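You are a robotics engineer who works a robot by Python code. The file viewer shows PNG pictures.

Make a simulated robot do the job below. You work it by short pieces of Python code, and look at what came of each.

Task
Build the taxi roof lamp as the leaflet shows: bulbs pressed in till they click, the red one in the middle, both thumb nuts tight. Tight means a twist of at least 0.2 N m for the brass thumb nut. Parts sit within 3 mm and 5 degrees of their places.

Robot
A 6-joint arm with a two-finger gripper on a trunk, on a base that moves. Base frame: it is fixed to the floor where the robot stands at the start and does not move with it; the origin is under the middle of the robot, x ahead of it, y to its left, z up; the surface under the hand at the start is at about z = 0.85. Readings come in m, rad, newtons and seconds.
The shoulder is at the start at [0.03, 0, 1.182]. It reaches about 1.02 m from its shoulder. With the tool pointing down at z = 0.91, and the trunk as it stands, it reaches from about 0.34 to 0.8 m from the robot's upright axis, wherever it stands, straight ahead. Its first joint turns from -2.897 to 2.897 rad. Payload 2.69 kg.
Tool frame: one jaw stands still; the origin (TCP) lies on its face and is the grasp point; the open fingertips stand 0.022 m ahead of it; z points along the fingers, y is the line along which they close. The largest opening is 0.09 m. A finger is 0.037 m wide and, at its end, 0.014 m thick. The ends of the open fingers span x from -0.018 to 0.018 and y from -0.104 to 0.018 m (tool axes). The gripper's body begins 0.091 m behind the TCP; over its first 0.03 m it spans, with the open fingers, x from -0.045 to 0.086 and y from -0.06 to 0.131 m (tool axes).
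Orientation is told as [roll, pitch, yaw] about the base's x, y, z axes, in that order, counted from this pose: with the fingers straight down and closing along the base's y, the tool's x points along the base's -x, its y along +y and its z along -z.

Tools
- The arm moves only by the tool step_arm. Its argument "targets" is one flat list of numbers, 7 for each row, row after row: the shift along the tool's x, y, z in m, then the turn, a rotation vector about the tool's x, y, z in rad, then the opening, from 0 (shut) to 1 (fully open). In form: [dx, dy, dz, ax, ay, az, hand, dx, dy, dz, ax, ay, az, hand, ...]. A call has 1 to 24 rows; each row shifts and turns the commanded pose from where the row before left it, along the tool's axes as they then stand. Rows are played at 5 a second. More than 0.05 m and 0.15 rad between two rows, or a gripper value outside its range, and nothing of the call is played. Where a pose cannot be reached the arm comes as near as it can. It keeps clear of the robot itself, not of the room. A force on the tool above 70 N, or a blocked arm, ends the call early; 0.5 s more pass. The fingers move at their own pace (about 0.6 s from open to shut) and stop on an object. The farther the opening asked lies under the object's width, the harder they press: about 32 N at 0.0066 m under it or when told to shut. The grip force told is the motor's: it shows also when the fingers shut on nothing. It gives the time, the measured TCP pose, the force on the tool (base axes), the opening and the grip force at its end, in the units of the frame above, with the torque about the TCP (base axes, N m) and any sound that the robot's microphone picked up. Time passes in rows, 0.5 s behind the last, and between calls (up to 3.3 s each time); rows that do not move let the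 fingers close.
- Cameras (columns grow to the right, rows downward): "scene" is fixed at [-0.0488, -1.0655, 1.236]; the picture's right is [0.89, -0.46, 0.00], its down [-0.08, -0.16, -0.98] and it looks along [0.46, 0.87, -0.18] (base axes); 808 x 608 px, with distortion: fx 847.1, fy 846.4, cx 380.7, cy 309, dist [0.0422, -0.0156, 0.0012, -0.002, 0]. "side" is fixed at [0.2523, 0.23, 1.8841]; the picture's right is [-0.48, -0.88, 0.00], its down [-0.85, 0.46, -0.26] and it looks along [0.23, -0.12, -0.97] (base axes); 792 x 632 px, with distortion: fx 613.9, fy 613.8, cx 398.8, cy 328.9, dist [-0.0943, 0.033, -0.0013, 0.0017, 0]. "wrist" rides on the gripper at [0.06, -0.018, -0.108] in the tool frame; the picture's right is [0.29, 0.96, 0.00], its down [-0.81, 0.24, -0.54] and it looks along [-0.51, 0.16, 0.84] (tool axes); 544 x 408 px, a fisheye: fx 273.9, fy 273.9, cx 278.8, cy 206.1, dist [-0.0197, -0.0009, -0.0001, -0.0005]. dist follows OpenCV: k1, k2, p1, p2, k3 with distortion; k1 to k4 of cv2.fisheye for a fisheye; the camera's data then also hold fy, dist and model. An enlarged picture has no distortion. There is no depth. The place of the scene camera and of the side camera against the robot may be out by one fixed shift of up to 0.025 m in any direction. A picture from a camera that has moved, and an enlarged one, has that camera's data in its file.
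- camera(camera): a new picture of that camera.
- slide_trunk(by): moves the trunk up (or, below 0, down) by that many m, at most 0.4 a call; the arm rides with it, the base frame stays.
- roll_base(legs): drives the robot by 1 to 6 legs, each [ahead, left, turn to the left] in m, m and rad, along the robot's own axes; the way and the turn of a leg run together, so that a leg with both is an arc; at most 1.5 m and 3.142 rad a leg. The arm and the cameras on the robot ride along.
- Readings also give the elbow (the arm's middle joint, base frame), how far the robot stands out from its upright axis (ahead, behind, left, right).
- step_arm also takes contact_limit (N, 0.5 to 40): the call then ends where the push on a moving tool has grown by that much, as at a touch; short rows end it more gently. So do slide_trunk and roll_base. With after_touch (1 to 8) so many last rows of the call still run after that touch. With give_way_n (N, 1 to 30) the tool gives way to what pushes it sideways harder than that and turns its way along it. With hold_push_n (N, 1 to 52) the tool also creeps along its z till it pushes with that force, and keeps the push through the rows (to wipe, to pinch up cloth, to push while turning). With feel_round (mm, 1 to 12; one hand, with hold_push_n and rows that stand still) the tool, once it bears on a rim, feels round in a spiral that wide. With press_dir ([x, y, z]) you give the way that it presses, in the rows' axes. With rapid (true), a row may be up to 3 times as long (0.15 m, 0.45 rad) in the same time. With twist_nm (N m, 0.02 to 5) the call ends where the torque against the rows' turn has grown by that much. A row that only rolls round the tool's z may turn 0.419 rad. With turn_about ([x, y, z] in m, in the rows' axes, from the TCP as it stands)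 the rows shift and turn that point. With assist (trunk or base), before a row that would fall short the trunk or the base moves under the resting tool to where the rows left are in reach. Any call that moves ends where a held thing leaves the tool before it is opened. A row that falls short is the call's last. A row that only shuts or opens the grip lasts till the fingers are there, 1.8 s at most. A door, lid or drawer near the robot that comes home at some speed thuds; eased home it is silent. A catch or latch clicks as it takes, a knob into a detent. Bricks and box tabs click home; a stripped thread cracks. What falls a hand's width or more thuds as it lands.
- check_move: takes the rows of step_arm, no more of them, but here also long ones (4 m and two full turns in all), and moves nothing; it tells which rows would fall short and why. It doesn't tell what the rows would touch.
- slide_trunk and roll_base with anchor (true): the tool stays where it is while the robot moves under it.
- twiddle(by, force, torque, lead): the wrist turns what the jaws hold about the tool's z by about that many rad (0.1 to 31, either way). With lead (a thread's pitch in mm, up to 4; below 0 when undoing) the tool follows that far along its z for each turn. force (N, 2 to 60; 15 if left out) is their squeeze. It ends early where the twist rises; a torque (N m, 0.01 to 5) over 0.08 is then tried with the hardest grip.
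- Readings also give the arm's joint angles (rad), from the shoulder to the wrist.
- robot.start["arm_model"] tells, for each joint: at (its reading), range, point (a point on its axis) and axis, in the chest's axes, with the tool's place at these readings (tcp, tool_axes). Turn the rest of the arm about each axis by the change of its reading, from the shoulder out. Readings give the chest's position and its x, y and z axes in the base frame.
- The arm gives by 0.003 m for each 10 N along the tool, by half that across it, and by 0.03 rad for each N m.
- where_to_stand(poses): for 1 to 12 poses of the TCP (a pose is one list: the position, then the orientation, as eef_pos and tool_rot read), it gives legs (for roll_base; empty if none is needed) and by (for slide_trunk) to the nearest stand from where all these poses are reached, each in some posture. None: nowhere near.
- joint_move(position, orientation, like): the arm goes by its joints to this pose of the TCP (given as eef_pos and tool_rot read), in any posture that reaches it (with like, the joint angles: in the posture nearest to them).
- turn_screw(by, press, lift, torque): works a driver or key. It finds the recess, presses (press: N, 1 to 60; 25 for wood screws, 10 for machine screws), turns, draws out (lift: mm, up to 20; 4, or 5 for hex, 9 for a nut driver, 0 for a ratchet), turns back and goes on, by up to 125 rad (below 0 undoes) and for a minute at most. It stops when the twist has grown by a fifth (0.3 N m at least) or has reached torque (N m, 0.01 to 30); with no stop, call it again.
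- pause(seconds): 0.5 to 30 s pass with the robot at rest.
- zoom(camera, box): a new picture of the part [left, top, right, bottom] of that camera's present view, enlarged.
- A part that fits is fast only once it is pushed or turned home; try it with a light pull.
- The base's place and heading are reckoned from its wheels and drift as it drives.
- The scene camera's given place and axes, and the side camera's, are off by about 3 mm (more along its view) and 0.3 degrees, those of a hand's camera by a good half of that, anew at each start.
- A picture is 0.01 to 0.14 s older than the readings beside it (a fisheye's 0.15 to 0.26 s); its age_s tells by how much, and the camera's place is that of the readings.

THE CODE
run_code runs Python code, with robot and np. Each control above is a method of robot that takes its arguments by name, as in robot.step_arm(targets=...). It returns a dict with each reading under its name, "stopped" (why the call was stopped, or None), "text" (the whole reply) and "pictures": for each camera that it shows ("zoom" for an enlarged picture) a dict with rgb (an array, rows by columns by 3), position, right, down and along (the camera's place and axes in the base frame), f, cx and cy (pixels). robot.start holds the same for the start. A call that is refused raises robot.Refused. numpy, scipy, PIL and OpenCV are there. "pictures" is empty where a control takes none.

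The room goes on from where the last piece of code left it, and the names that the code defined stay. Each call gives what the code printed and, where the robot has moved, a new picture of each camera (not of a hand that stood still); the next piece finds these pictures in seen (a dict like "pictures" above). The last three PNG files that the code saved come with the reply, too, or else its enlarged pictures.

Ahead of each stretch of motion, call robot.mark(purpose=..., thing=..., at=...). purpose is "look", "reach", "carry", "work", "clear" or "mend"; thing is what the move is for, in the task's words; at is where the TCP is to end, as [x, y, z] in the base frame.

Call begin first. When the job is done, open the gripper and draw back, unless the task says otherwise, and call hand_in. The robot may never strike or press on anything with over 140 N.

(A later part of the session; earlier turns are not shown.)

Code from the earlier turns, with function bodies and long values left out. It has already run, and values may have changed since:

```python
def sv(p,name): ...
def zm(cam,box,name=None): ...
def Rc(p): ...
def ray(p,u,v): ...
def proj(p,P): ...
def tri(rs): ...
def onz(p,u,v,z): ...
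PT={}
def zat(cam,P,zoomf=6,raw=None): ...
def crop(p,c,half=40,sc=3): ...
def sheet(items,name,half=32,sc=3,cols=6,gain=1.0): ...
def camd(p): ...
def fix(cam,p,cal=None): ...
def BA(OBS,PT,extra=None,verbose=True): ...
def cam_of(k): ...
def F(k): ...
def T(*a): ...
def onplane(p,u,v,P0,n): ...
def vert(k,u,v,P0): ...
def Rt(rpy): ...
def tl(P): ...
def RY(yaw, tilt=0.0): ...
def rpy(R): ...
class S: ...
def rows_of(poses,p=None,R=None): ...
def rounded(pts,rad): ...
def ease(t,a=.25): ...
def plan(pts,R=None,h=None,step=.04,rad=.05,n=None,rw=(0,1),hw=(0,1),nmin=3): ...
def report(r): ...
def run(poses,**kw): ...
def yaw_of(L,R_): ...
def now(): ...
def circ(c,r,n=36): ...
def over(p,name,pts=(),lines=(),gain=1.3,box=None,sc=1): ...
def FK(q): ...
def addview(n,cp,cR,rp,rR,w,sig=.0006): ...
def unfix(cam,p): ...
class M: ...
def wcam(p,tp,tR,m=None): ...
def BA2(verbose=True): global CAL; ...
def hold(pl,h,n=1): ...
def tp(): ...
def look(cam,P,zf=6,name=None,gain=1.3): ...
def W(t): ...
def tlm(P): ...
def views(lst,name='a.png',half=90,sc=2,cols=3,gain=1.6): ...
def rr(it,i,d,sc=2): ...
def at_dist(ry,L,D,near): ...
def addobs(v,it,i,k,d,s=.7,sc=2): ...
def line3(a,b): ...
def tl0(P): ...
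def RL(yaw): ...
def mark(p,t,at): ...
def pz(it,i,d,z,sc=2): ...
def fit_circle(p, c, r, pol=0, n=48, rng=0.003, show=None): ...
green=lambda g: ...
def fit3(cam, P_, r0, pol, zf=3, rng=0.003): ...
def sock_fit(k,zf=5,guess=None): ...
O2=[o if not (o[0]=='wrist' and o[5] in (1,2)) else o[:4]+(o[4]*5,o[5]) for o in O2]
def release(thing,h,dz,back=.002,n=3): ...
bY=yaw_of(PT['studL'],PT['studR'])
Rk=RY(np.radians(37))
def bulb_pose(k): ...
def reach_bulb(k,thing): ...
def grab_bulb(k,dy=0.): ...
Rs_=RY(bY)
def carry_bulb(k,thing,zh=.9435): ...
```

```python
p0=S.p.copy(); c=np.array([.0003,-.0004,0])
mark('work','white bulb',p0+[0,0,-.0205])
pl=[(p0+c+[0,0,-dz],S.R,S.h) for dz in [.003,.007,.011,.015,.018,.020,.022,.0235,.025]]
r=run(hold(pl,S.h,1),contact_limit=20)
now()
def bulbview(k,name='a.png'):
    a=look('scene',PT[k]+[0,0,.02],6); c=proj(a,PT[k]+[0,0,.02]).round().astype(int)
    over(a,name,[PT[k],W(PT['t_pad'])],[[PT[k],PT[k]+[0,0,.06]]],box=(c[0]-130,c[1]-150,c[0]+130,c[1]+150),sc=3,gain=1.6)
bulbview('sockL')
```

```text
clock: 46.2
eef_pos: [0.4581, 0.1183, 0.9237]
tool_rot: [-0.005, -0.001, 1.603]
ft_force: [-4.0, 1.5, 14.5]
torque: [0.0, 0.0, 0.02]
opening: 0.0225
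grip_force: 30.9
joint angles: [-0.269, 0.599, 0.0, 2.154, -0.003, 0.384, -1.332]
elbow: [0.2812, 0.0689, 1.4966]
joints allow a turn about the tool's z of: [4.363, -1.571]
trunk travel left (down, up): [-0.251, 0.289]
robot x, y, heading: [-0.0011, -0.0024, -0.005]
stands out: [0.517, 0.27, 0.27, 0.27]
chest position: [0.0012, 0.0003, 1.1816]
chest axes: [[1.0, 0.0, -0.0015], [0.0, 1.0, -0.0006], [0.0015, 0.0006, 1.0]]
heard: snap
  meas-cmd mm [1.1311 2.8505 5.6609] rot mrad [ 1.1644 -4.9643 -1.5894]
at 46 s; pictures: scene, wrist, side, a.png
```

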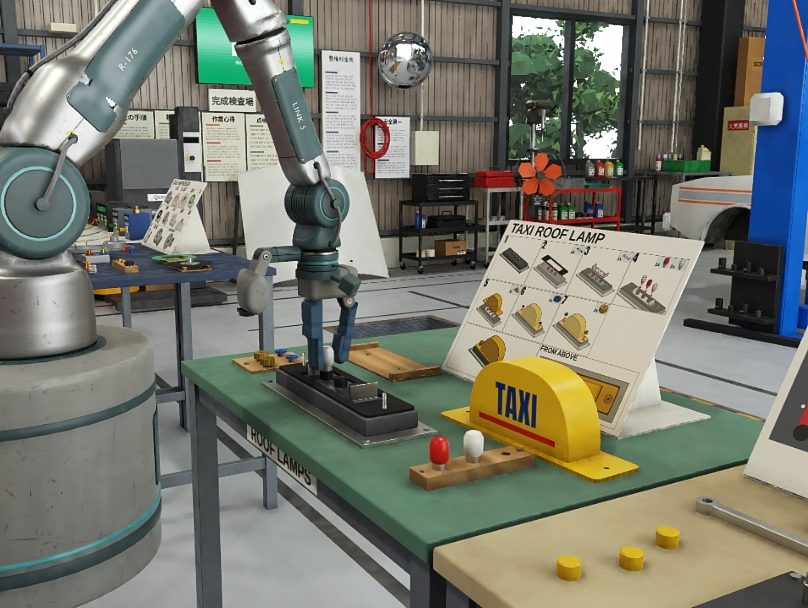

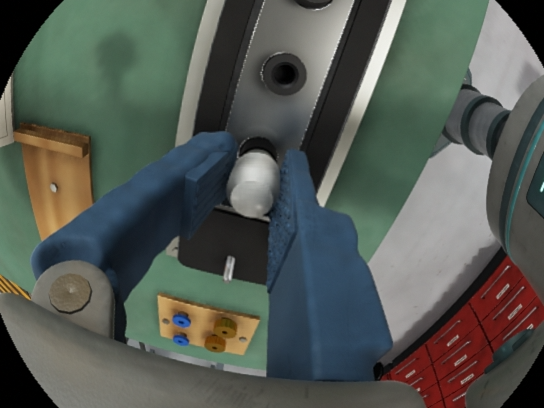

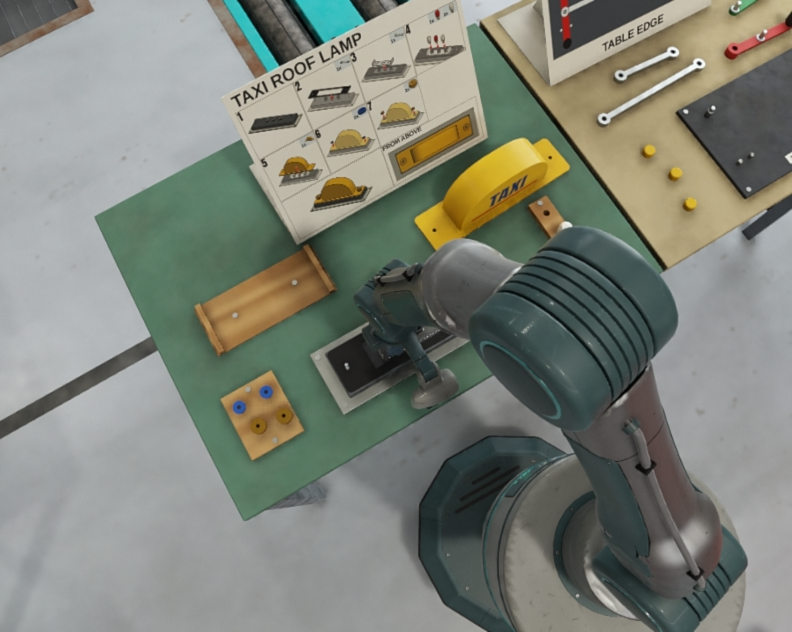

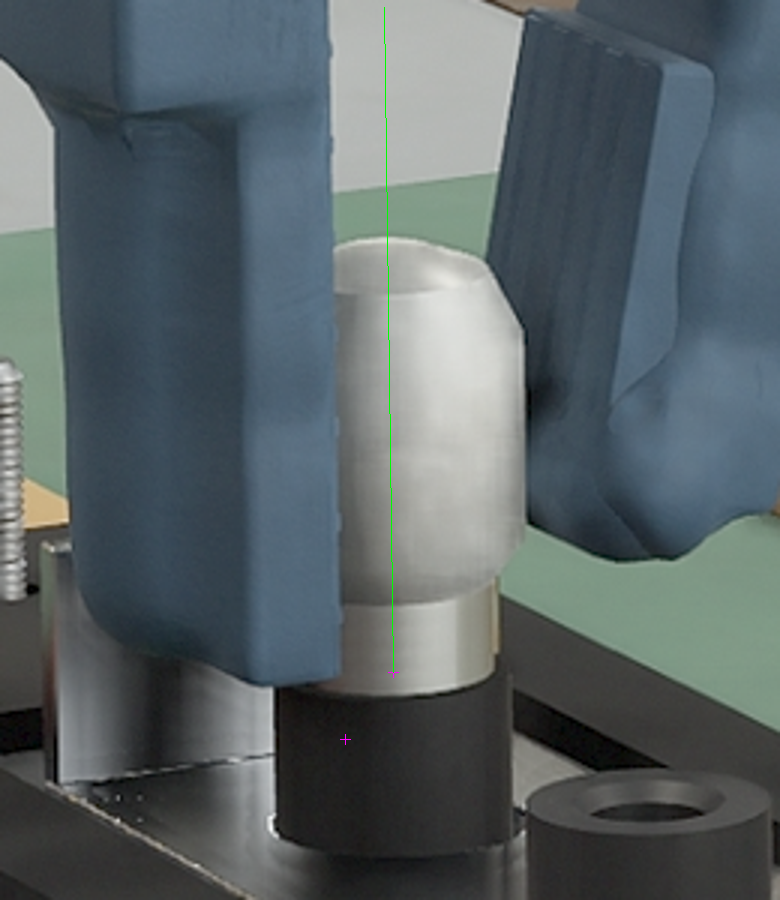

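```python
def pull(thing,dz):
    mark('work',thing,S.p+[0,0,dz])
    pl=[(S.p+[-.0002,0,dz*.75],S.R,S.h),(S.p+[-.0002,0,dz],S.R,S.h)]
    r=run(hold(pl,S.h,2)); return r
zs=S.mp[2]
r=pull('white bulb',.0057)
if r['mean force'][2]<-1.2 and S.mp[2]-zs<.001:
    release('white bulb',.038/.09,.042,back=.003)
    it=reach_bulb('red','red bulb')
    bulbview('sockL','b.png')
else:
    now(); bulbview('sockL')
```

```text
clock: 47.1
eef_pos: [0.4581, 0.1182, 0.9237]
tool_rot: [-0.003, -0.001, 1.603]
ft_force: [2.1, 2.5, 0.5]
mean force: [1.59, 2.01, 1.39]
torque: [0.03, 0.0, 0.0]
opening: 0.0225
grip_force: 31.0
joint angles: [-0.269, 0.595, 0.0, 2.159, -0.002, 0.38, -1.332]
elbow: [0.2833, 0.0676, 1.4939]
joints allow a turn about the tool's z of: [4.363, -1.571]
trunk travel left (down, up): [-0.251, 0.289]
robot x, y, heading: [-0.0011, -0.0024, -0.005]
stands out: [0.517, 0.27, 0.27, 0.27]
chest position: [0.0034, 0.0013, 1.1812]
chest axes: [[1.0, 0.0, -0.003], [0.0, 1.0, -0.0009], [0.003, 0.0009, 1.0]]
  meas-cmd mm [ 1.3311  2.7505 -0.0391] rot mrad [ 1.0984 -2.9654 -1.5884]
at 47 s; pictures: scene, wrist, side, a.png
```

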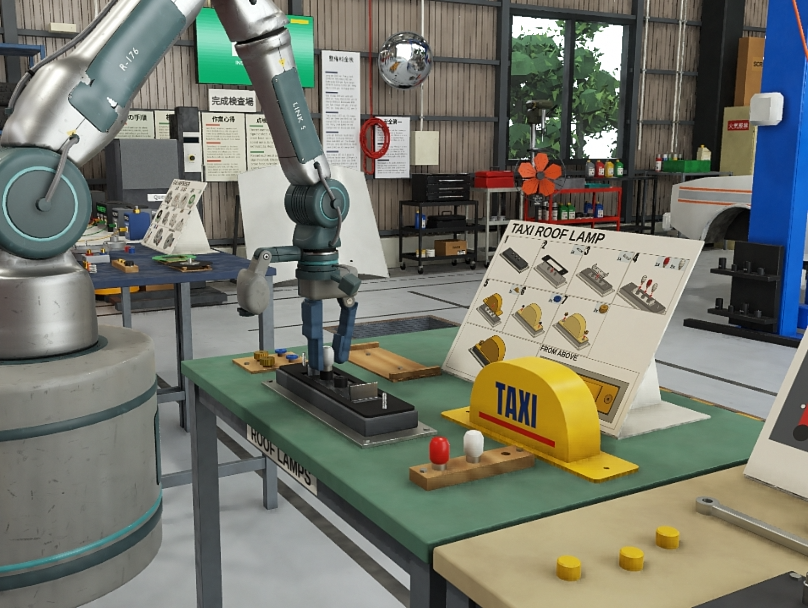

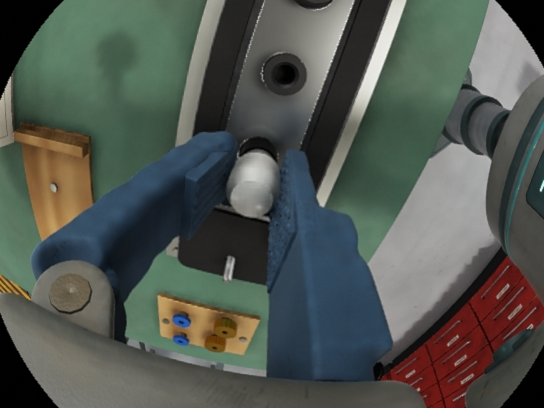

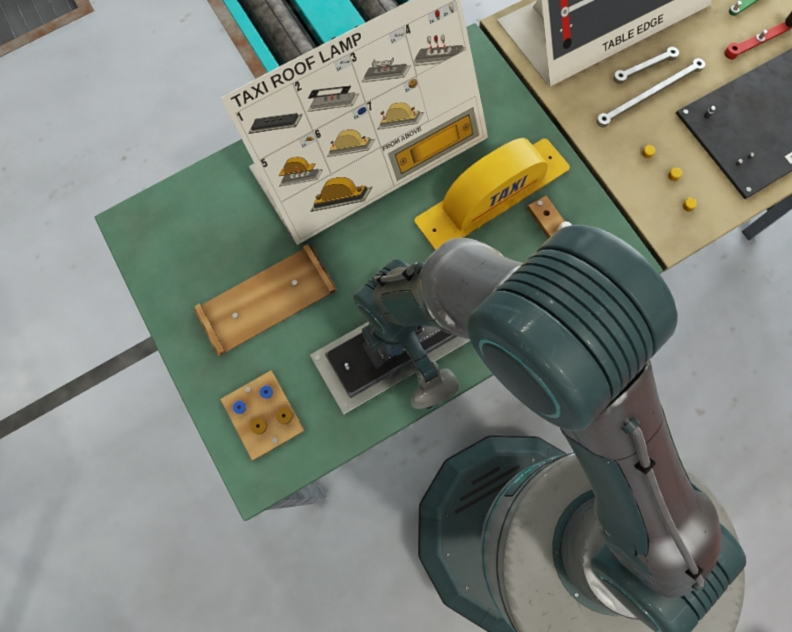

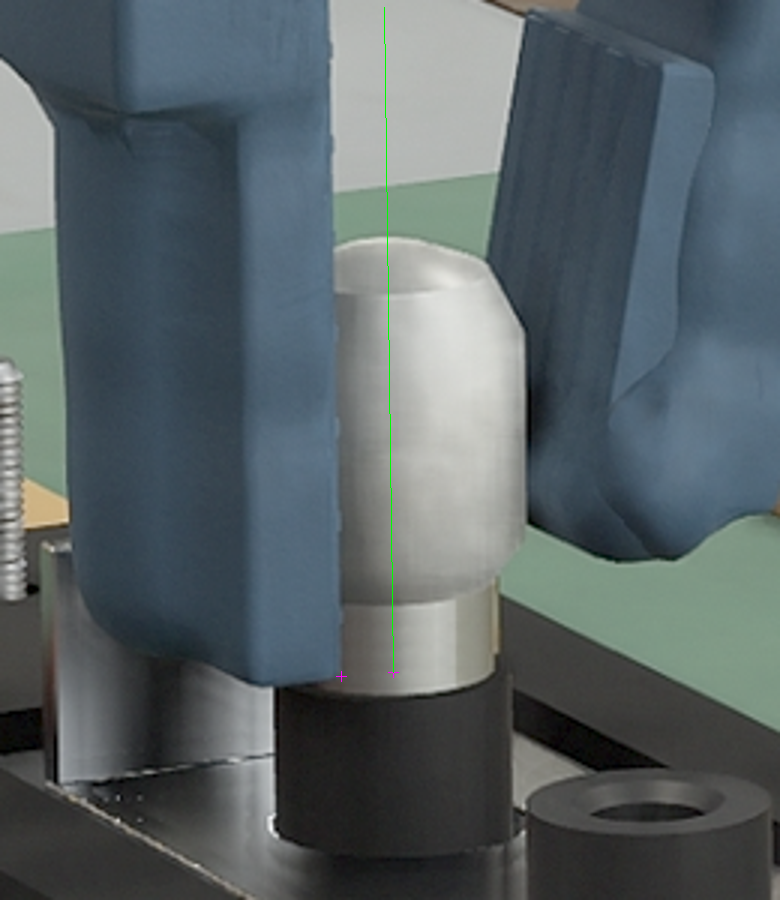

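```python
c_,r_,e,p=sock_fit('sockM'); print('seated: sockM seen-known',(c_-PT['sockM'])*1000,'in tool',tlm(c_))
r=pull('white bulb',.002)
if r['mean force'][2]<-1.2 and S.mp[2]-zs<.001:
    release('white bulb',.038/.09,.040,back=.003)
    it=reach_bulb('red','red bulb')
    bulbview('sockL','b.png')
else:
    now(); bulbview('sockL')
```

```text
seated: sockM seen-known [ 0.2611 -0.3424  0.    ] in tool [ 0.05   -0.0121  0.0267]
clock: 48.0
eef_pos: [0.4581, 0.1183, 0.9237]
tool_rot: [-0.003, 0.001, 1.603]
ft_force: [1.3, -0.9, -6.3]
mean force: [2.73, -0.42, -5.39]
torque: [-0.01, 0.0, 0.01]
opening: 0.0225
grip_force: 30.7
joint angles: [-0.271, 0.593, 0.0, 2.159, -0.005, 0.382, -1.328]
elbow: [0.28, 0.0708, 1.4973]
joints allow a turn about the tool's z of: [4.363, -1.571]
trunk travel left (down, up): [-0.251, 0.289]
robot x, y, heading: [-0.0011, -0.0024, -0.005]
stands out: [0.517, 0.27, 0.27, 0.27]
chest position: [0.0039, 0.001, 1.1812]
chest axes: [[1.0, -0.0001, -0.0035], [0.0001, 1.0, -0.0007], [0.0035, 0.0007, 1.0]]
  meas-cmd mm [ 1.5311  2.8505 -2.0391] rot mrad [-0.9005 -3.0314 -1.5854]
clock: 50.1
eef_pos: [0.453, 0.1174, 0.9665]
tool_rot: [-0.003, 0.001, 1.603]
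ft_force: [0.1, -0.4, 0.7]
torque: [0.01, -0.02, 0.0]
opening: 0.0385
grip_force: 0.0
joint angles: [-0.271, 0.494, 0.0, 2.168, -0.005, 0.475, -1.326]
elbow: [0.2479, 0.0591, 1.5205]
joints allow a turn about the tool's z of: [4.363, -1.571]
trunk travel left (down, up): [-0.251, 0.289]
robot x, y, heading: [-0.0011, -0.0024, -0.005]
stands out: [0.513, 0.27, 0.27, 0.27]
chest position: [0.0029, 0.0009, 1.1812]
chest axes: [[1.0, 0.0, -0.0026], [0.0, 1.0, -0.0006], [0.0026, 0.0006, 1.0]]
  meas-cmd mm [-0.5706  2.0518  0.7609] rot mrad [-0.9005 -3.0314 -1.5854]
clock: 54.3
eef_pos: [0.4421, -0.2419, 0.9303]
tool_rot: [0.002, -0.002, 0.647]
ft_force: [-0.4, 0.7, -0.4]
mean force: [0.03, 0.12, 0.17]
torque: [0.0, -0.01, 0.01]
opening: 0.0385
grip_force: 0.1
joint angles: [0.534, 0.625, 0.0, 2.047, 0.01, 0.468, -1.189]
elbow: [0.2631, -0.1369, 1.4893]
joints allow a turn about the tool's z of: [4.189, -1.745]
trunk travel left (down, up): [-0.251, 0.289]
robot x, y, heading: [-0.0011, -0.0024, -0.005]
stands out: [0.503, 0.27, 0.27, 0.318]
chest position: [0.0036, -0.0016, 1.181]
chest axes: [[1.0, 0.0, -0.0026], [0.0, 1.0, 0.0013], [0.0026, -0.0013, 1.0]]
  meas-cmd mm [-0.0257  1.0028 -1.0391] rot mrad [ 2.8011 -0.3919  1.2302]
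0 piv scene mm per sheet px 0.094
1 pad scene mm per sheet px 0.099
2 red scene mm per sheet px 0.1
3 red wrist mm per sheet px 0.105
at 54 s; pictures: scene, wrist, side, a.png, b.png
```

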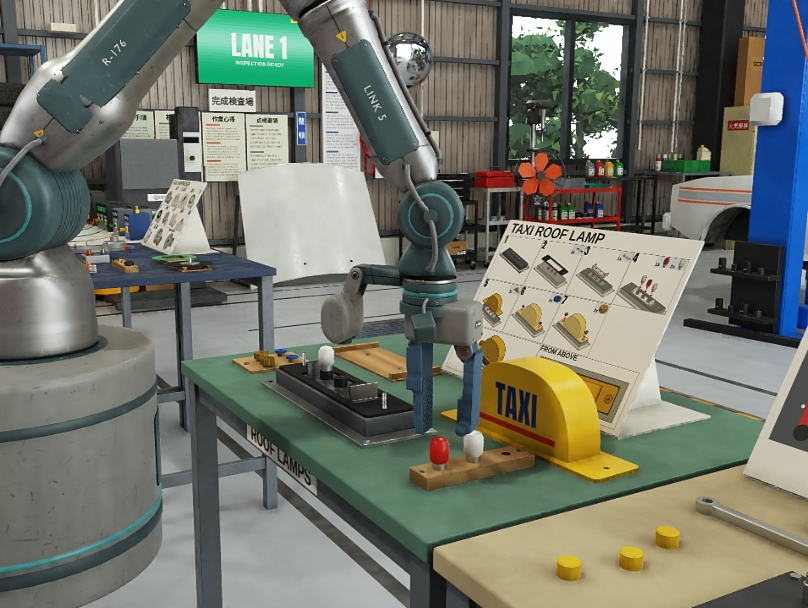

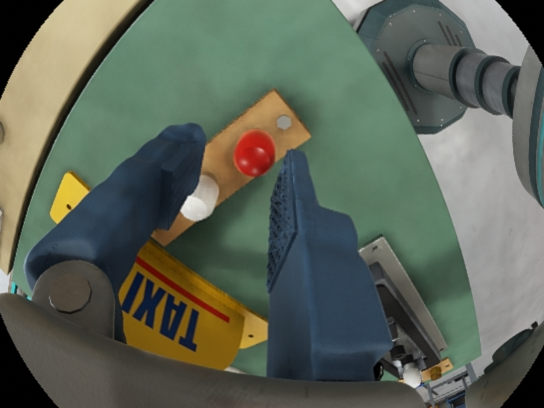

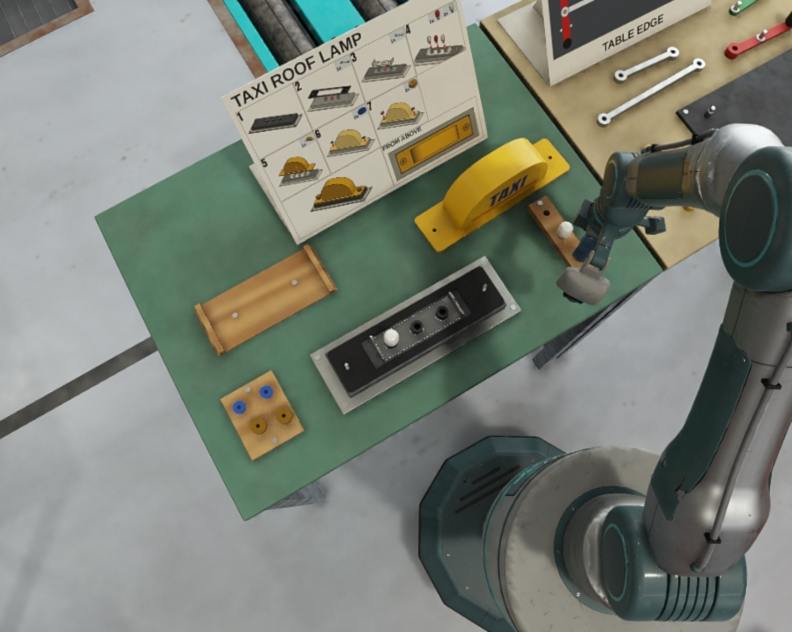

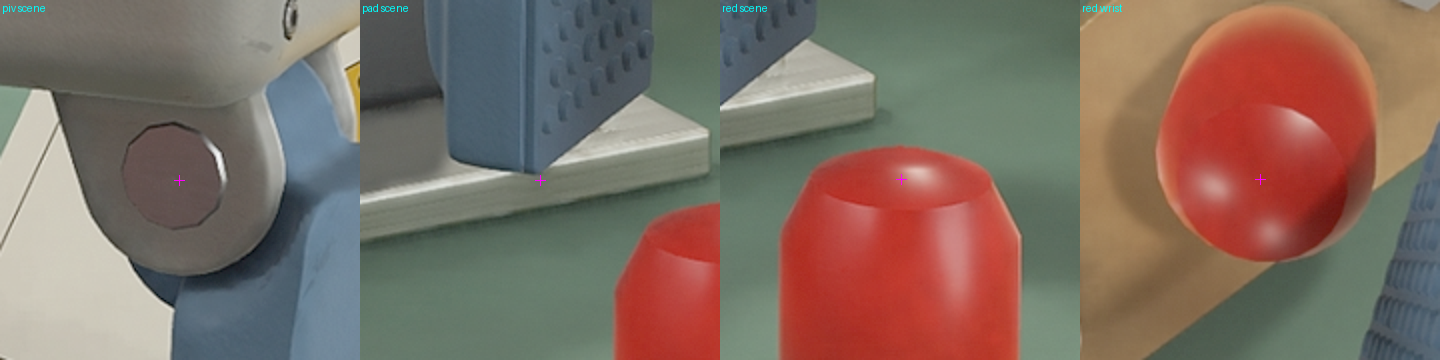

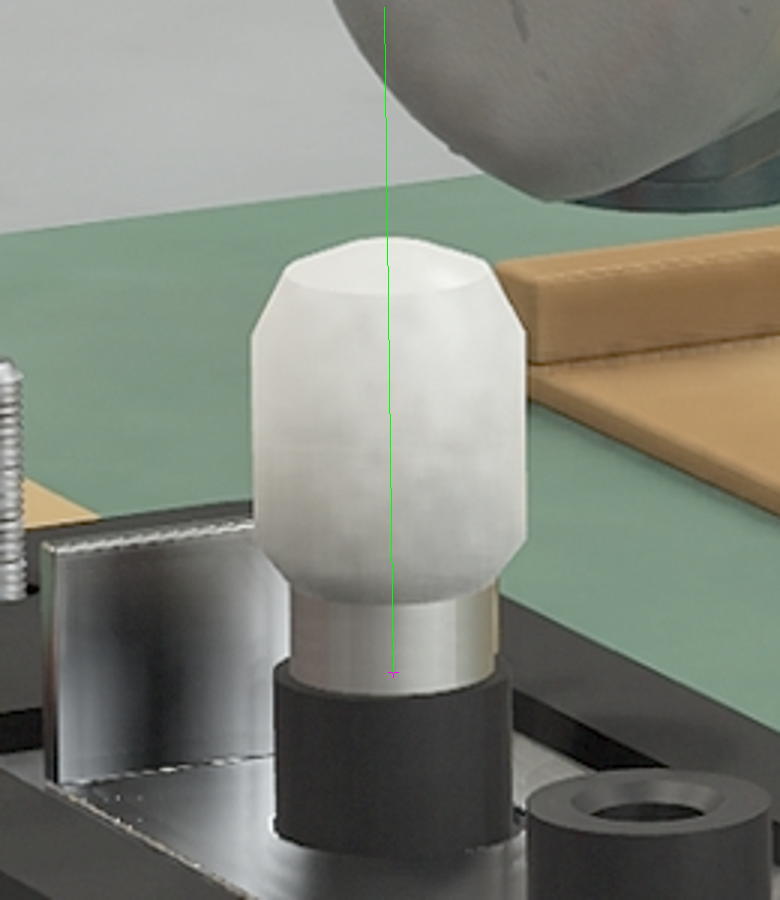

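```python
a,b=grab_bulb('red',-.0005)
if abs(S.last['opening']-.0225)<.0015 and S.last['grip_force']>25 and not S.last['stopped']:
    a,b,c=carry_bulb('sockM','red bulb',.941)
```

```text
clock: 56.8
eef_pos: [0.4431, -0.2451, 0.8912]
tool_rot: [-0.002, -0.008, 0.645]
ft_force: [0.3, -0.2, -0.5]
mean force: [-0.2, 0.27, -0.19]
torque: [0.01, -0.01, -0.01]
opening: 0.0225
grip_force: 31.3
joint angles: [0.538, 0.714, 0.0, 2.032, 0.016, 0.389, -1.197]
elbow: [0.2842, -0.1509, 1.4638]
joints allow a turn about the tool's z of: [4.189, -1.745]
trunk travel left (down, up): [-0.251, 0.289]
robot x, y, heading: [-0.0011, -0.0024, -0.005]
stands out: [0.504, 0.27, 0.27, 0.32]
chest position: [0.0038, -0.0017, 1.1809]
chest axes: [[1.0, 0.0, -0.0028], [0.0, 1.0, 0.0014], [0.0028, -0.0014, 1.0]]
  meas-cmd mm [-1.1321  0.598  -0.1391] rot mrad [ 3.2143 -7.5939 -0.7798]
clock: 61.7
eef_pos: [0.4588, 0.0662, 0.9409]
tool_rot: [0.0, 0.002, 1.601]
ft_force: [0.2, -0.4, 0.1]
mean force: [-0.01, -0.13, -0.31]
torque: [-0.03, -0.01, -0.06]
opening: 0.0225
grip_force: 31.6
joint angles: [-0.157, 0.546, 0.0, 2.183, -0.005, 0.41, -1.443]
elbow: [0.2699, 0.0363, 1.5089]
joints allow a turn about the tool's z of: [4.363, -1.571]
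trunk travel left (down, up): [-0.251, 0.289]
robot x, y, heading: [-0.0011, -0.0024, -0.005]
stands out: [0.519, 0.27, 0.27, 0.27]
chest position: [0.0031, 0.0016, 1.1822]
chest axes: [[1.0, 0.0, -0.0028], [0.0, 1.0, -0.0003], [0.0028, 0.0003, 1.0]]
  meas-cmd mm [0.549  0.3437 0.3609] rot mrad [-1.999  -0.064  -3.5869]
sockR seen-known [-0.1795 -1.6955  0.    ] 0.005113698005462321 2.0118287483351753e-05
at 62 s; pictures: scene, wrist, side, a.png, b.png
```

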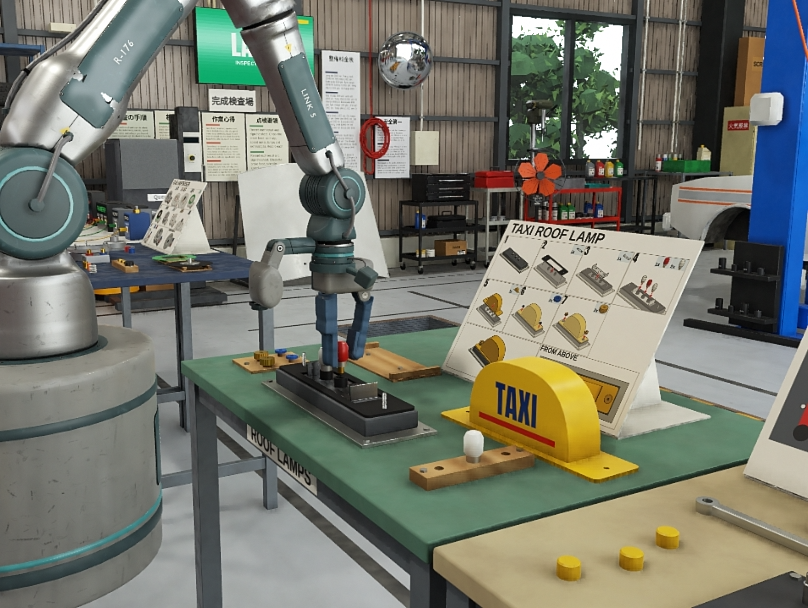

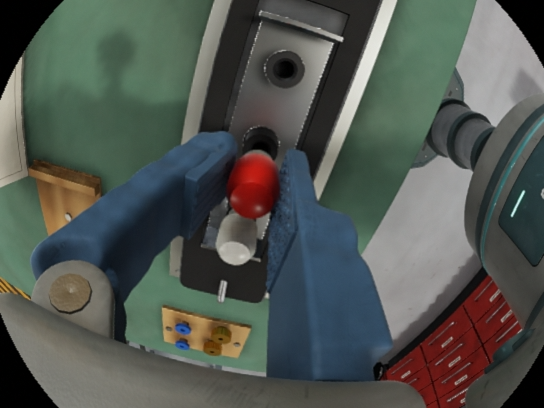

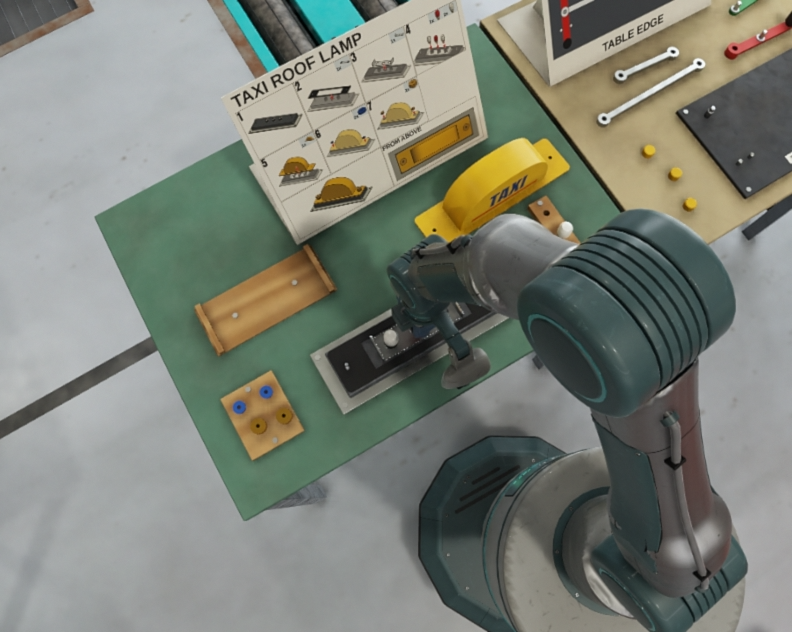

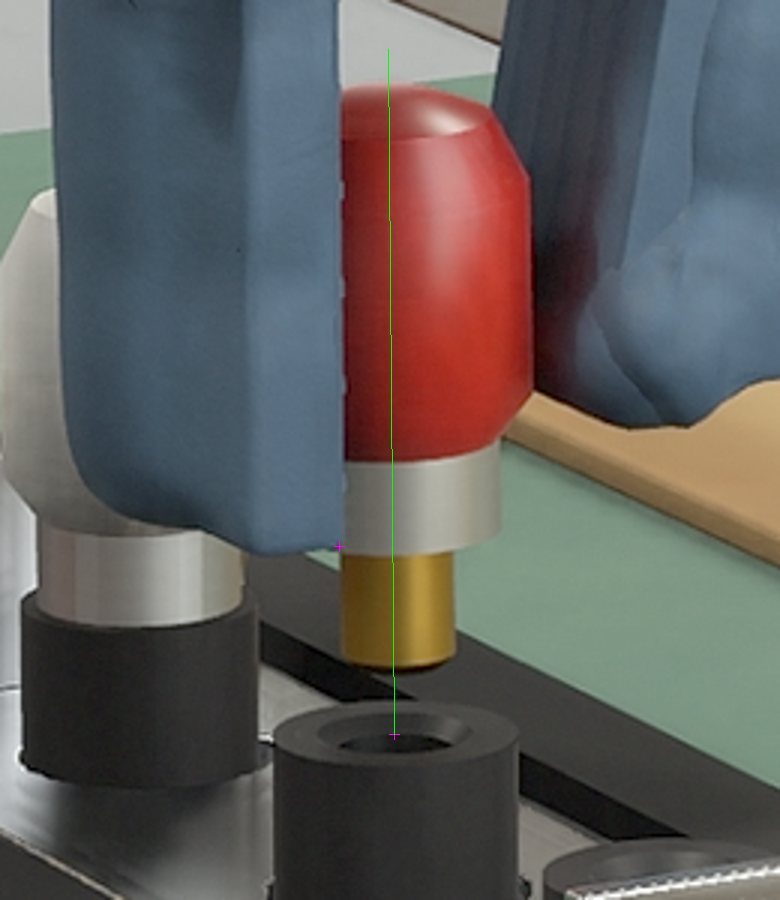

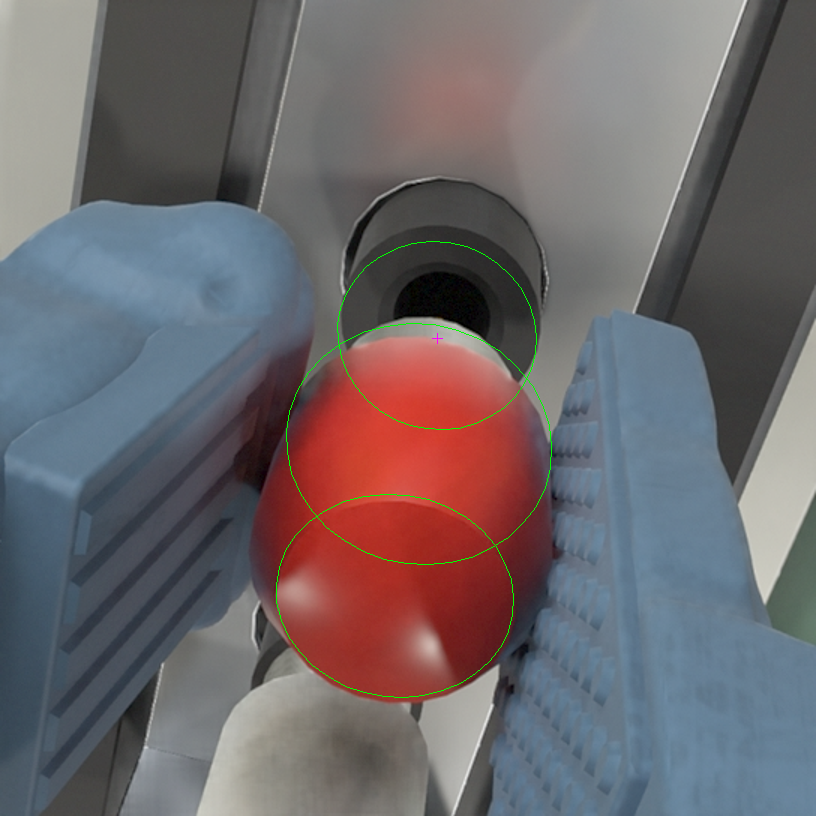

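```python
def settle(t=.5):
    r=robot.pause(seconds=t); S.last=r; S.mp=np.array(r['eef_pos']); S.mR=Rt(r['tool_rot']); print('rest',r['eef_pos'],r['tool_rot'],r.get('mean force')); now()
def bulbcheck(k):
    bulbview(k)
    b=look('wrist',W([0,-.012,.02]),4); B=lambda z:W([0,-.012,z])
    over(b,'b.png',[PT[k]],[circ(B(-.0099),.009),circ(B(.0163),.012),circ(PT[k],.0105)],gain=1.6,sc=1.5)
    for kk in ('sockL','sockM','sockR'):
        if PT[kk][1]<PT[k][1]-.01 and PT[kk][1]>PT[k][1]-.06:
            c_,r_,e,p=sock_fit(kk); print(kk,'seen-known',(c_-PT[kk])*1000,r_,e)
settle(); bulbcheck('sockM')
```

```text
rest [0.4587, 0.0664, 0.9409] [0.0, 0.002, 1.601] [0.08, 0.25, -0.12]
sockR seen-known [-0.2294 -0.2224  0.    ] 0.005116181026292959 2.6017144249683086e-05
at 62 s; pictures: scene, wrist, side, a.png, b.png
```

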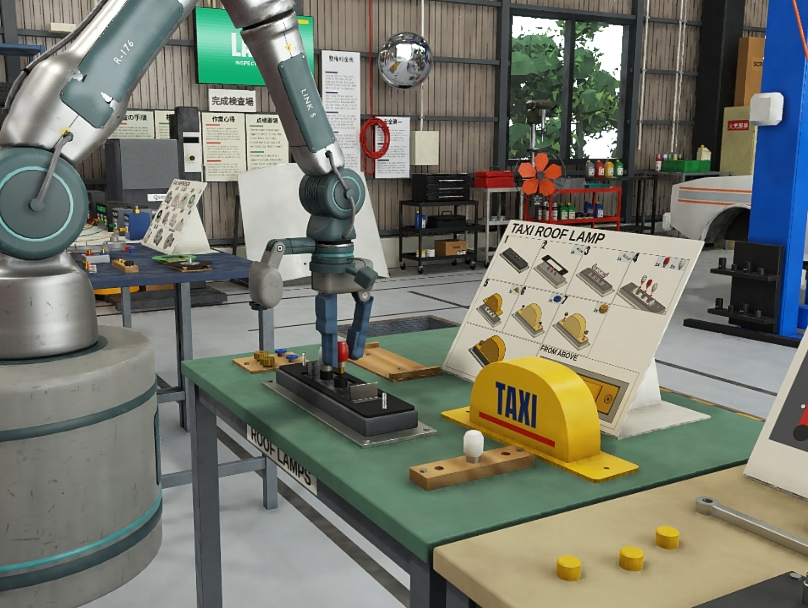

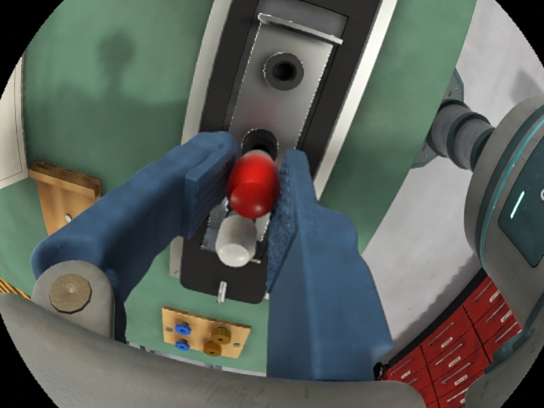

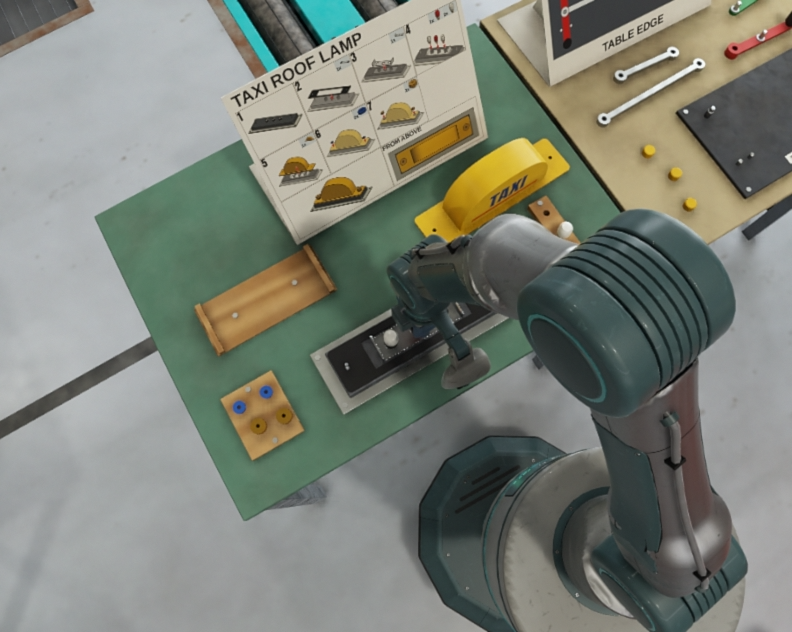

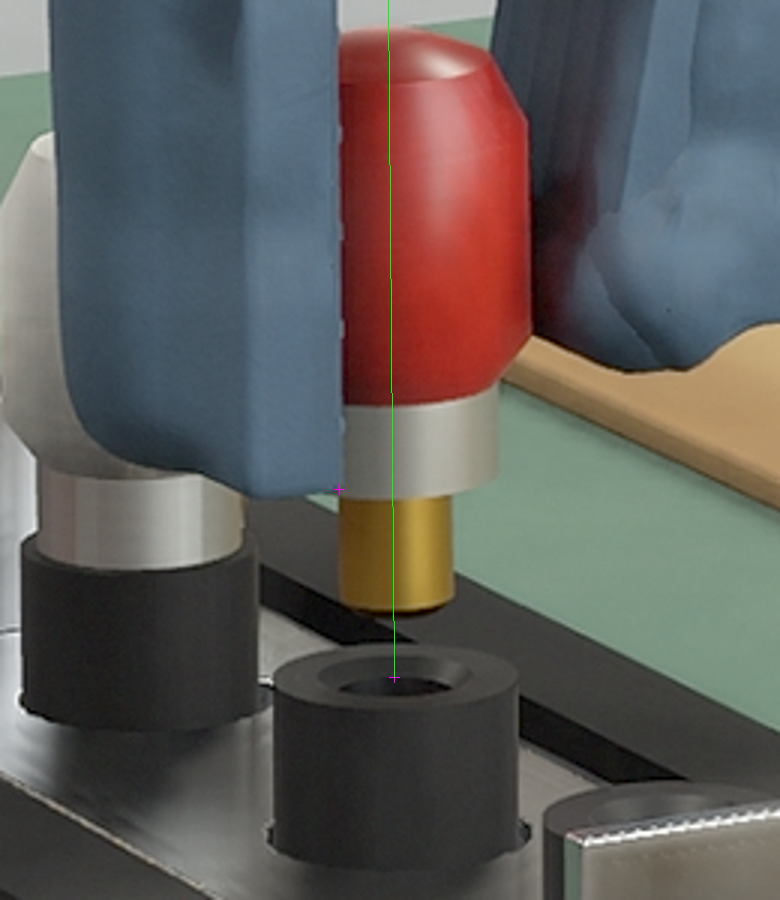

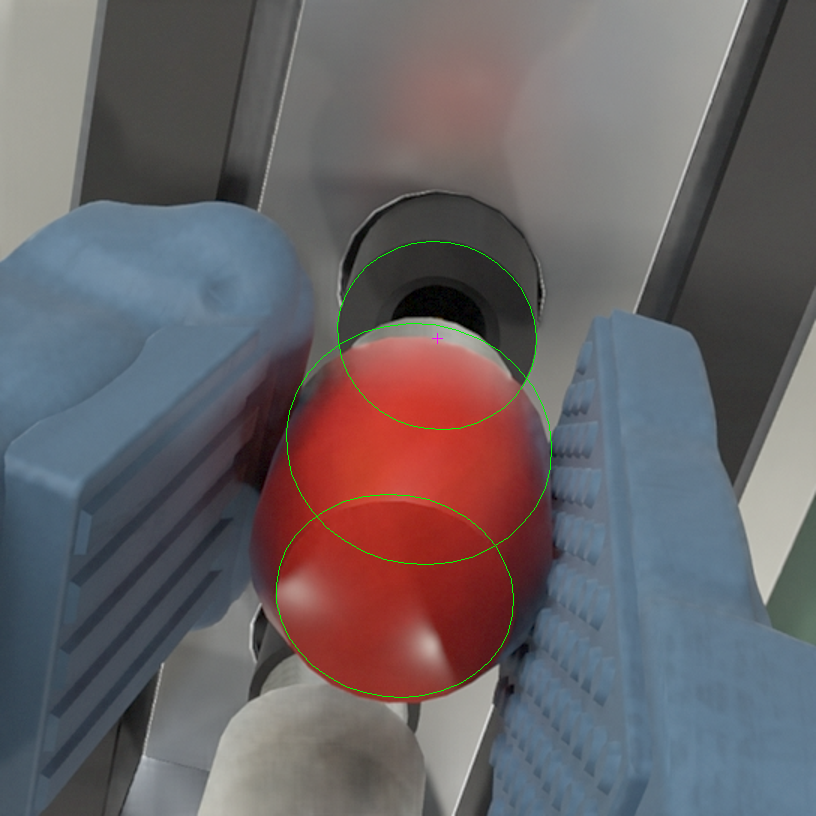

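```python
def press_bulb(thing,gap,c):
    p0=S.p.copy(); c=np.array(c)
    mark('work',thing,p0+[0,0,-gap])
    pl=[(p0+c+[0,0,-dz],S.R,S.h) for dz in [.003,.007,.011,gap-.0035,gap-.001,gap+.0015,gap+.0033,gap+.0047]]
    r=run(hold(pl,S.h,1),contact_limit=20)
    if 'snap' not in r['text'] or r['stopped']: return False
    zs=S.mp[2]; r=pull(thing,.0073)
    return r['mean force'][2]<-1.2 and S.mp[2]-zs<.001
if press_bulb('red bulb',.0183,[-.0001,-.0002,0]):
    release('red bulb',.038/.09,.040,back=.003)
    it=reach_bulb('wh1','white bulb')
    bulbview('sockM','b.png')
else:
    now(); bulbview('sockM')
```

```text
clock: 64.1
eef_pos: [0.4587, 0.0673, 0.9232]
tool_rot: [-0.004, 0.003, 1.605]
ft_force: [-1.2, 0.9, 14.6]
torque: [0.01, -0.08, -0.01]
opening: 0.0225
grip_force: 31.1
joint angles: [-0.157, 0.59, 0.0, 2.182, -0.005, 0.365, -1.442]
elbow: [0.2837, 0.0394, 1.4955]
joints allow a turn about the tool's z of: [4.363, -1.571]
trunk travel left (down, up): [-0.251, 0.289]
robot x, y, heading: [-0.0011, -0.0024, -0.005]
stands out: [0.518, 0.27, 0.27, 0.27]
chest position: [0.001, -0.0003, 1.1815]
chest axes: [[1.0, 0.0, -0.0017], [0.0, 1.0, -0.0003], [0.0017, 0.0003, 1.0]]
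heard: snap
  meas-cmd mm [0.549  1.6437 5.6609] rot mrad [-2.8623 -4.0997  0.4191]
clock: 65.0
eef_pos: [0.4589, 0.0673, 0.9232]
tool_rot: [0.0, 0.003, 1.603]
ft_force: [2.2, 0.0, -6.8]
mean force: [0.87, -0.12, -5.3]
torque: [0.05, -0.02, -0.02]
opening: 0.0225
grip_force: 31.3
joint angles: [-0.157, 0.586, 0.0, 2.183, -0.003, 0.368, -1.445]
elbow: [0.2838, 0.0423, 1.4957]
joints allow a turn about the tool's z of: [4.363, -1.571]
trunk travel left (down, up): [-0.251, 0.289]
robot x, y, heading: [-0.0011, -0.0024, -0.005]
stands out: [0.519, 0.27, 0.27, 0.27]
chest position: [0.0035, -0.0002, 1.1819]
chest axes: [[1.0, 0.0, -0.0033], [0.0, 1.0, -0.0005], [0.0033, 0.0005, 1.0]]
  meas-cmd mm [ 0.949   1.6437 -1.6391] rot mrad [-2.9984 -0.099  -1.5869]
clock: 67.1
eef_pos: [0.4548, 0.0673, 0.965]
tool_rot: [0.0, 0.003, 1.603]
ft_force: [0.0, -0.6, 0.3]
torque: [-0.02, 0.02, -0.02]
opening: 0.0382
grip_force: 0.0
joint angles: [-0.159, 0.487, 0.0, 2.192, -0.003, 0.459, -1.442]
elbow: [0.2516, 0.0364, 1.5228]
joints allow a turn about the tool's z of: [4.363, -1.571]
trunk travel left (down, up): [-0.25, 0.29]
robot x, y, heading: [-0.0011, -0.0024, -0.005]
stands out: [0.515, 0.27, 0.27, 0.27]
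chest position: [0.0029, 0.0004, 1.1806]
chest axes: [[1.0, 0.0, -0.0026], [0.0, 1.0, -0.0004], [0.0026, 0.0004, 1.0]]
  meas-cmd mm [-0.1528  1.745   0.1609] rot mrad [-2.9984 -0.099  -1.5869]
clock: 70.9
eef_pos: [0.4924, -0.2418, 0.9317]
tool_rot: [0.001, -0.002, 0.648]
ft_force: [0.0, 0.0, 0.0]
mean force: [0.18, -0.14, -0.11]
torque: [0.0, -0.02, -0.01]
opening: 0.0382
grip_force: 0.0
joint angles: [0.482, 0.688, 0.0, 1.906, 0.003, 0.546, -1.134]
elbow: [0.2881, -0.1315, 1.4676]
joints allow a turn about the tool's z of: [4.014, -1.745]
trunk travel left (down, up): [-0.25, 0.29]
robot x, y, heading: [-0.0011, -0.0024, -0.005]
stands out: [0.554, 0.27, 0.27, 0.316]
chest position: [0.0031, -0.0016, 1.1813]
chest axes: [[1.0, 0.0, -0.003], [0.0, 1.0, 0.0013], [0.003, -0.0013, 1.0]]
  meas-cmd mm [ 0.3289 -0.6971  0.3609] rot mrad [ 2.0034 -0.9932  2.2292]
0 piv scene mm per sheet px 0.097
1 pad scene mm per sheet px 0.101
2 wh1 scene mm per sheet px 0.102
3 wh1 wrist mm per sheet px 0.105
at 71 s; pictures: scene, wrist, side, a.png, b.png
```

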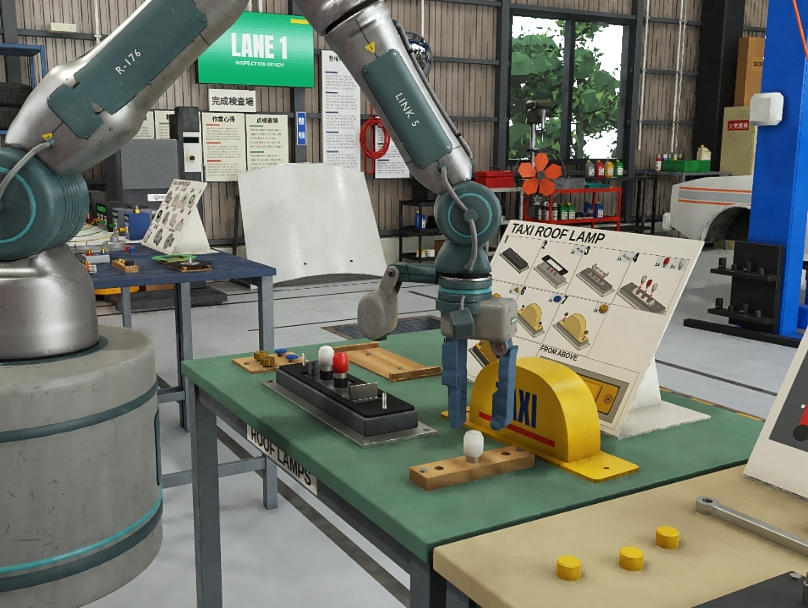

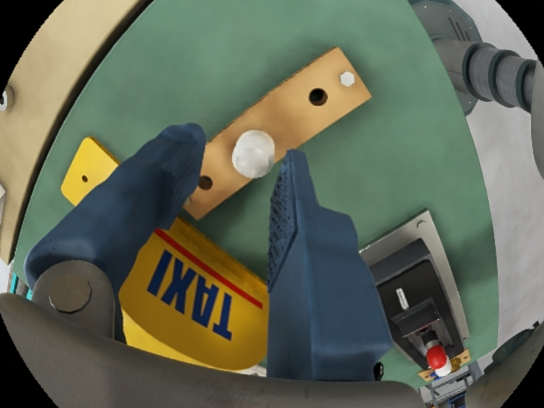

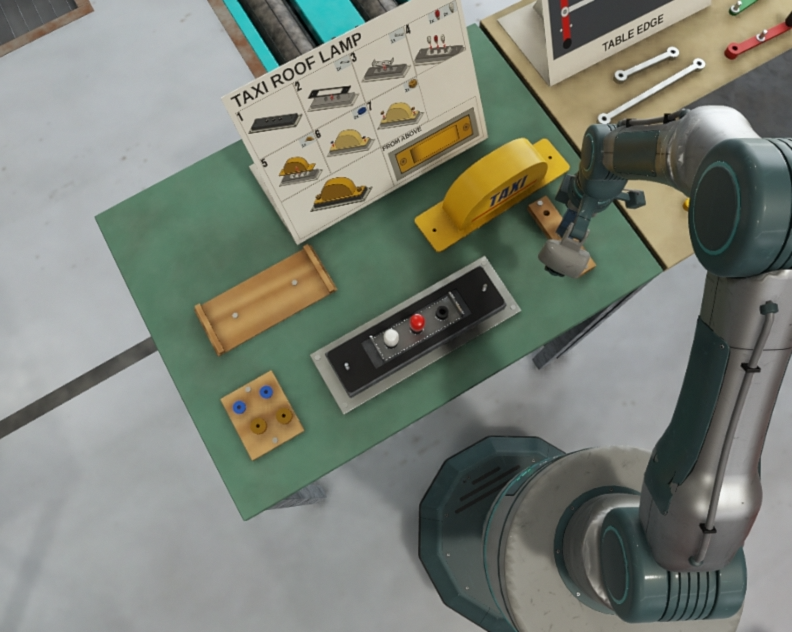

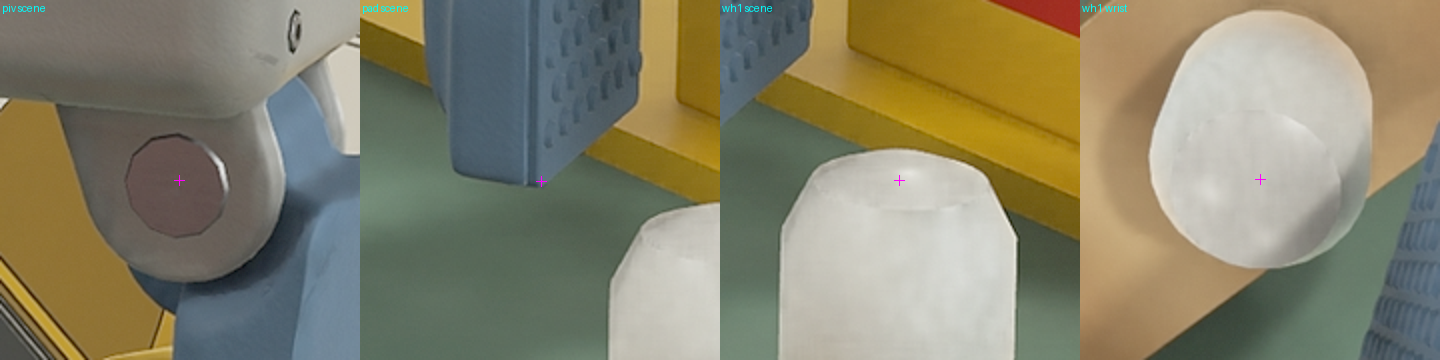

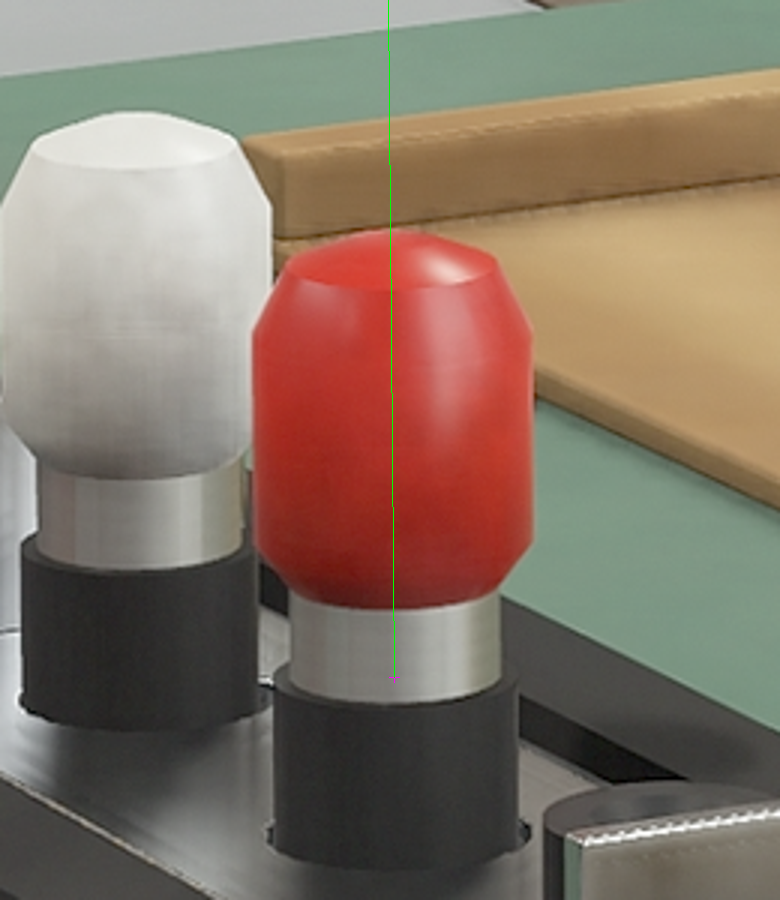

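```python
a,b=grab_bulb('wh1',-.0004)
if abs(S.last['opening']-.0225)<.0015 and S.last['grip_force']>25 and not S.last['stopped']:
    a,b,c=carry_bulb('sockR','white bulb',.941)
    settle(); bulbcheck('sockR')
```

```text
clock: 73.4
eef_pos: [0.4952, -0.2423, 0.8916]
tool_rot: [0.004, -0.001, 0.641]
ft_force: [0.6, 0.3, 1.3]
mean force: [-0.05, 0.2, 0.37]
torque: [0.03, 0.02, 0.01]
opening: 0.0223
grip_force: 31.3
joint angles: [0.483, 0.775, 0.0, 1.881, 0.007, 0.485, -1.131]
elbow: [0.3043, -0.1467, 1.4443]
joints allow a turn about the tool's z of: [4.014, -1.745]
trunk travel left (down, up): [-0.25, 0.29]
robot x, y, heading: [-0.0011, -0.0024, -0.005]
stands out: [0.557, 0.27, 0.27, 0.319]
chest position: [0.0031, -0.0015, 1.1813]
chest axes: [[1.0, 0.0, -0.003], [0.0, 1.0, 0.0013], [0.003, -0.0013, 1.0]]
  meas-cmd mm [1.0827 1.5183 0.2609] rot mrad [ 3.8002  1.5996 -4.7698]
clock: 77.8
eef_pos: [0.4597, 0.0188, 0.9408]
tool_rot: [0.006, -0.001, 1.606]
ft_force: [0.2, -0.2, 0.6]
mean force: [0.02, 0.11, -0.21]
torque: [-0.01, 0.02, -0.01]
opening: 0.0223
grip_force: 31.1
joint angles: [-0.042, 0.543, 0.0, 2.192, 0.002, 0.407, -1.567]
elbow: [0.2725, 0.0114, 1.5101]
joints allow a turn about the tool's z of: [4.538, -1.396]
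trunk travel left (down, up): [-0.25, 0.29]
robot x, y, heading: [-0.0011, -0.0024, -0.005]
stands out: [0.521, 0.27, 0.27, 0.27]
chest position: [0.0036, -0.0001, 1.1816]
chest axes: [[1.0, 0.0, -0.0029], [0.0, 1.0, -0.0001], [0.0029, 0.0001, 1.0]]
  meas-cmd mm [-0.4143  2.9304  0.2609] rot mrad [0.7925 6.0309 1.4161]
rest [0.4596, 0.0188, 0.9409] [0.004, 0.001, 1.606] [-0.24, 0.05, -0.06]
at 78 s; pictures: scene, wrist, side, a.png, b.png
```

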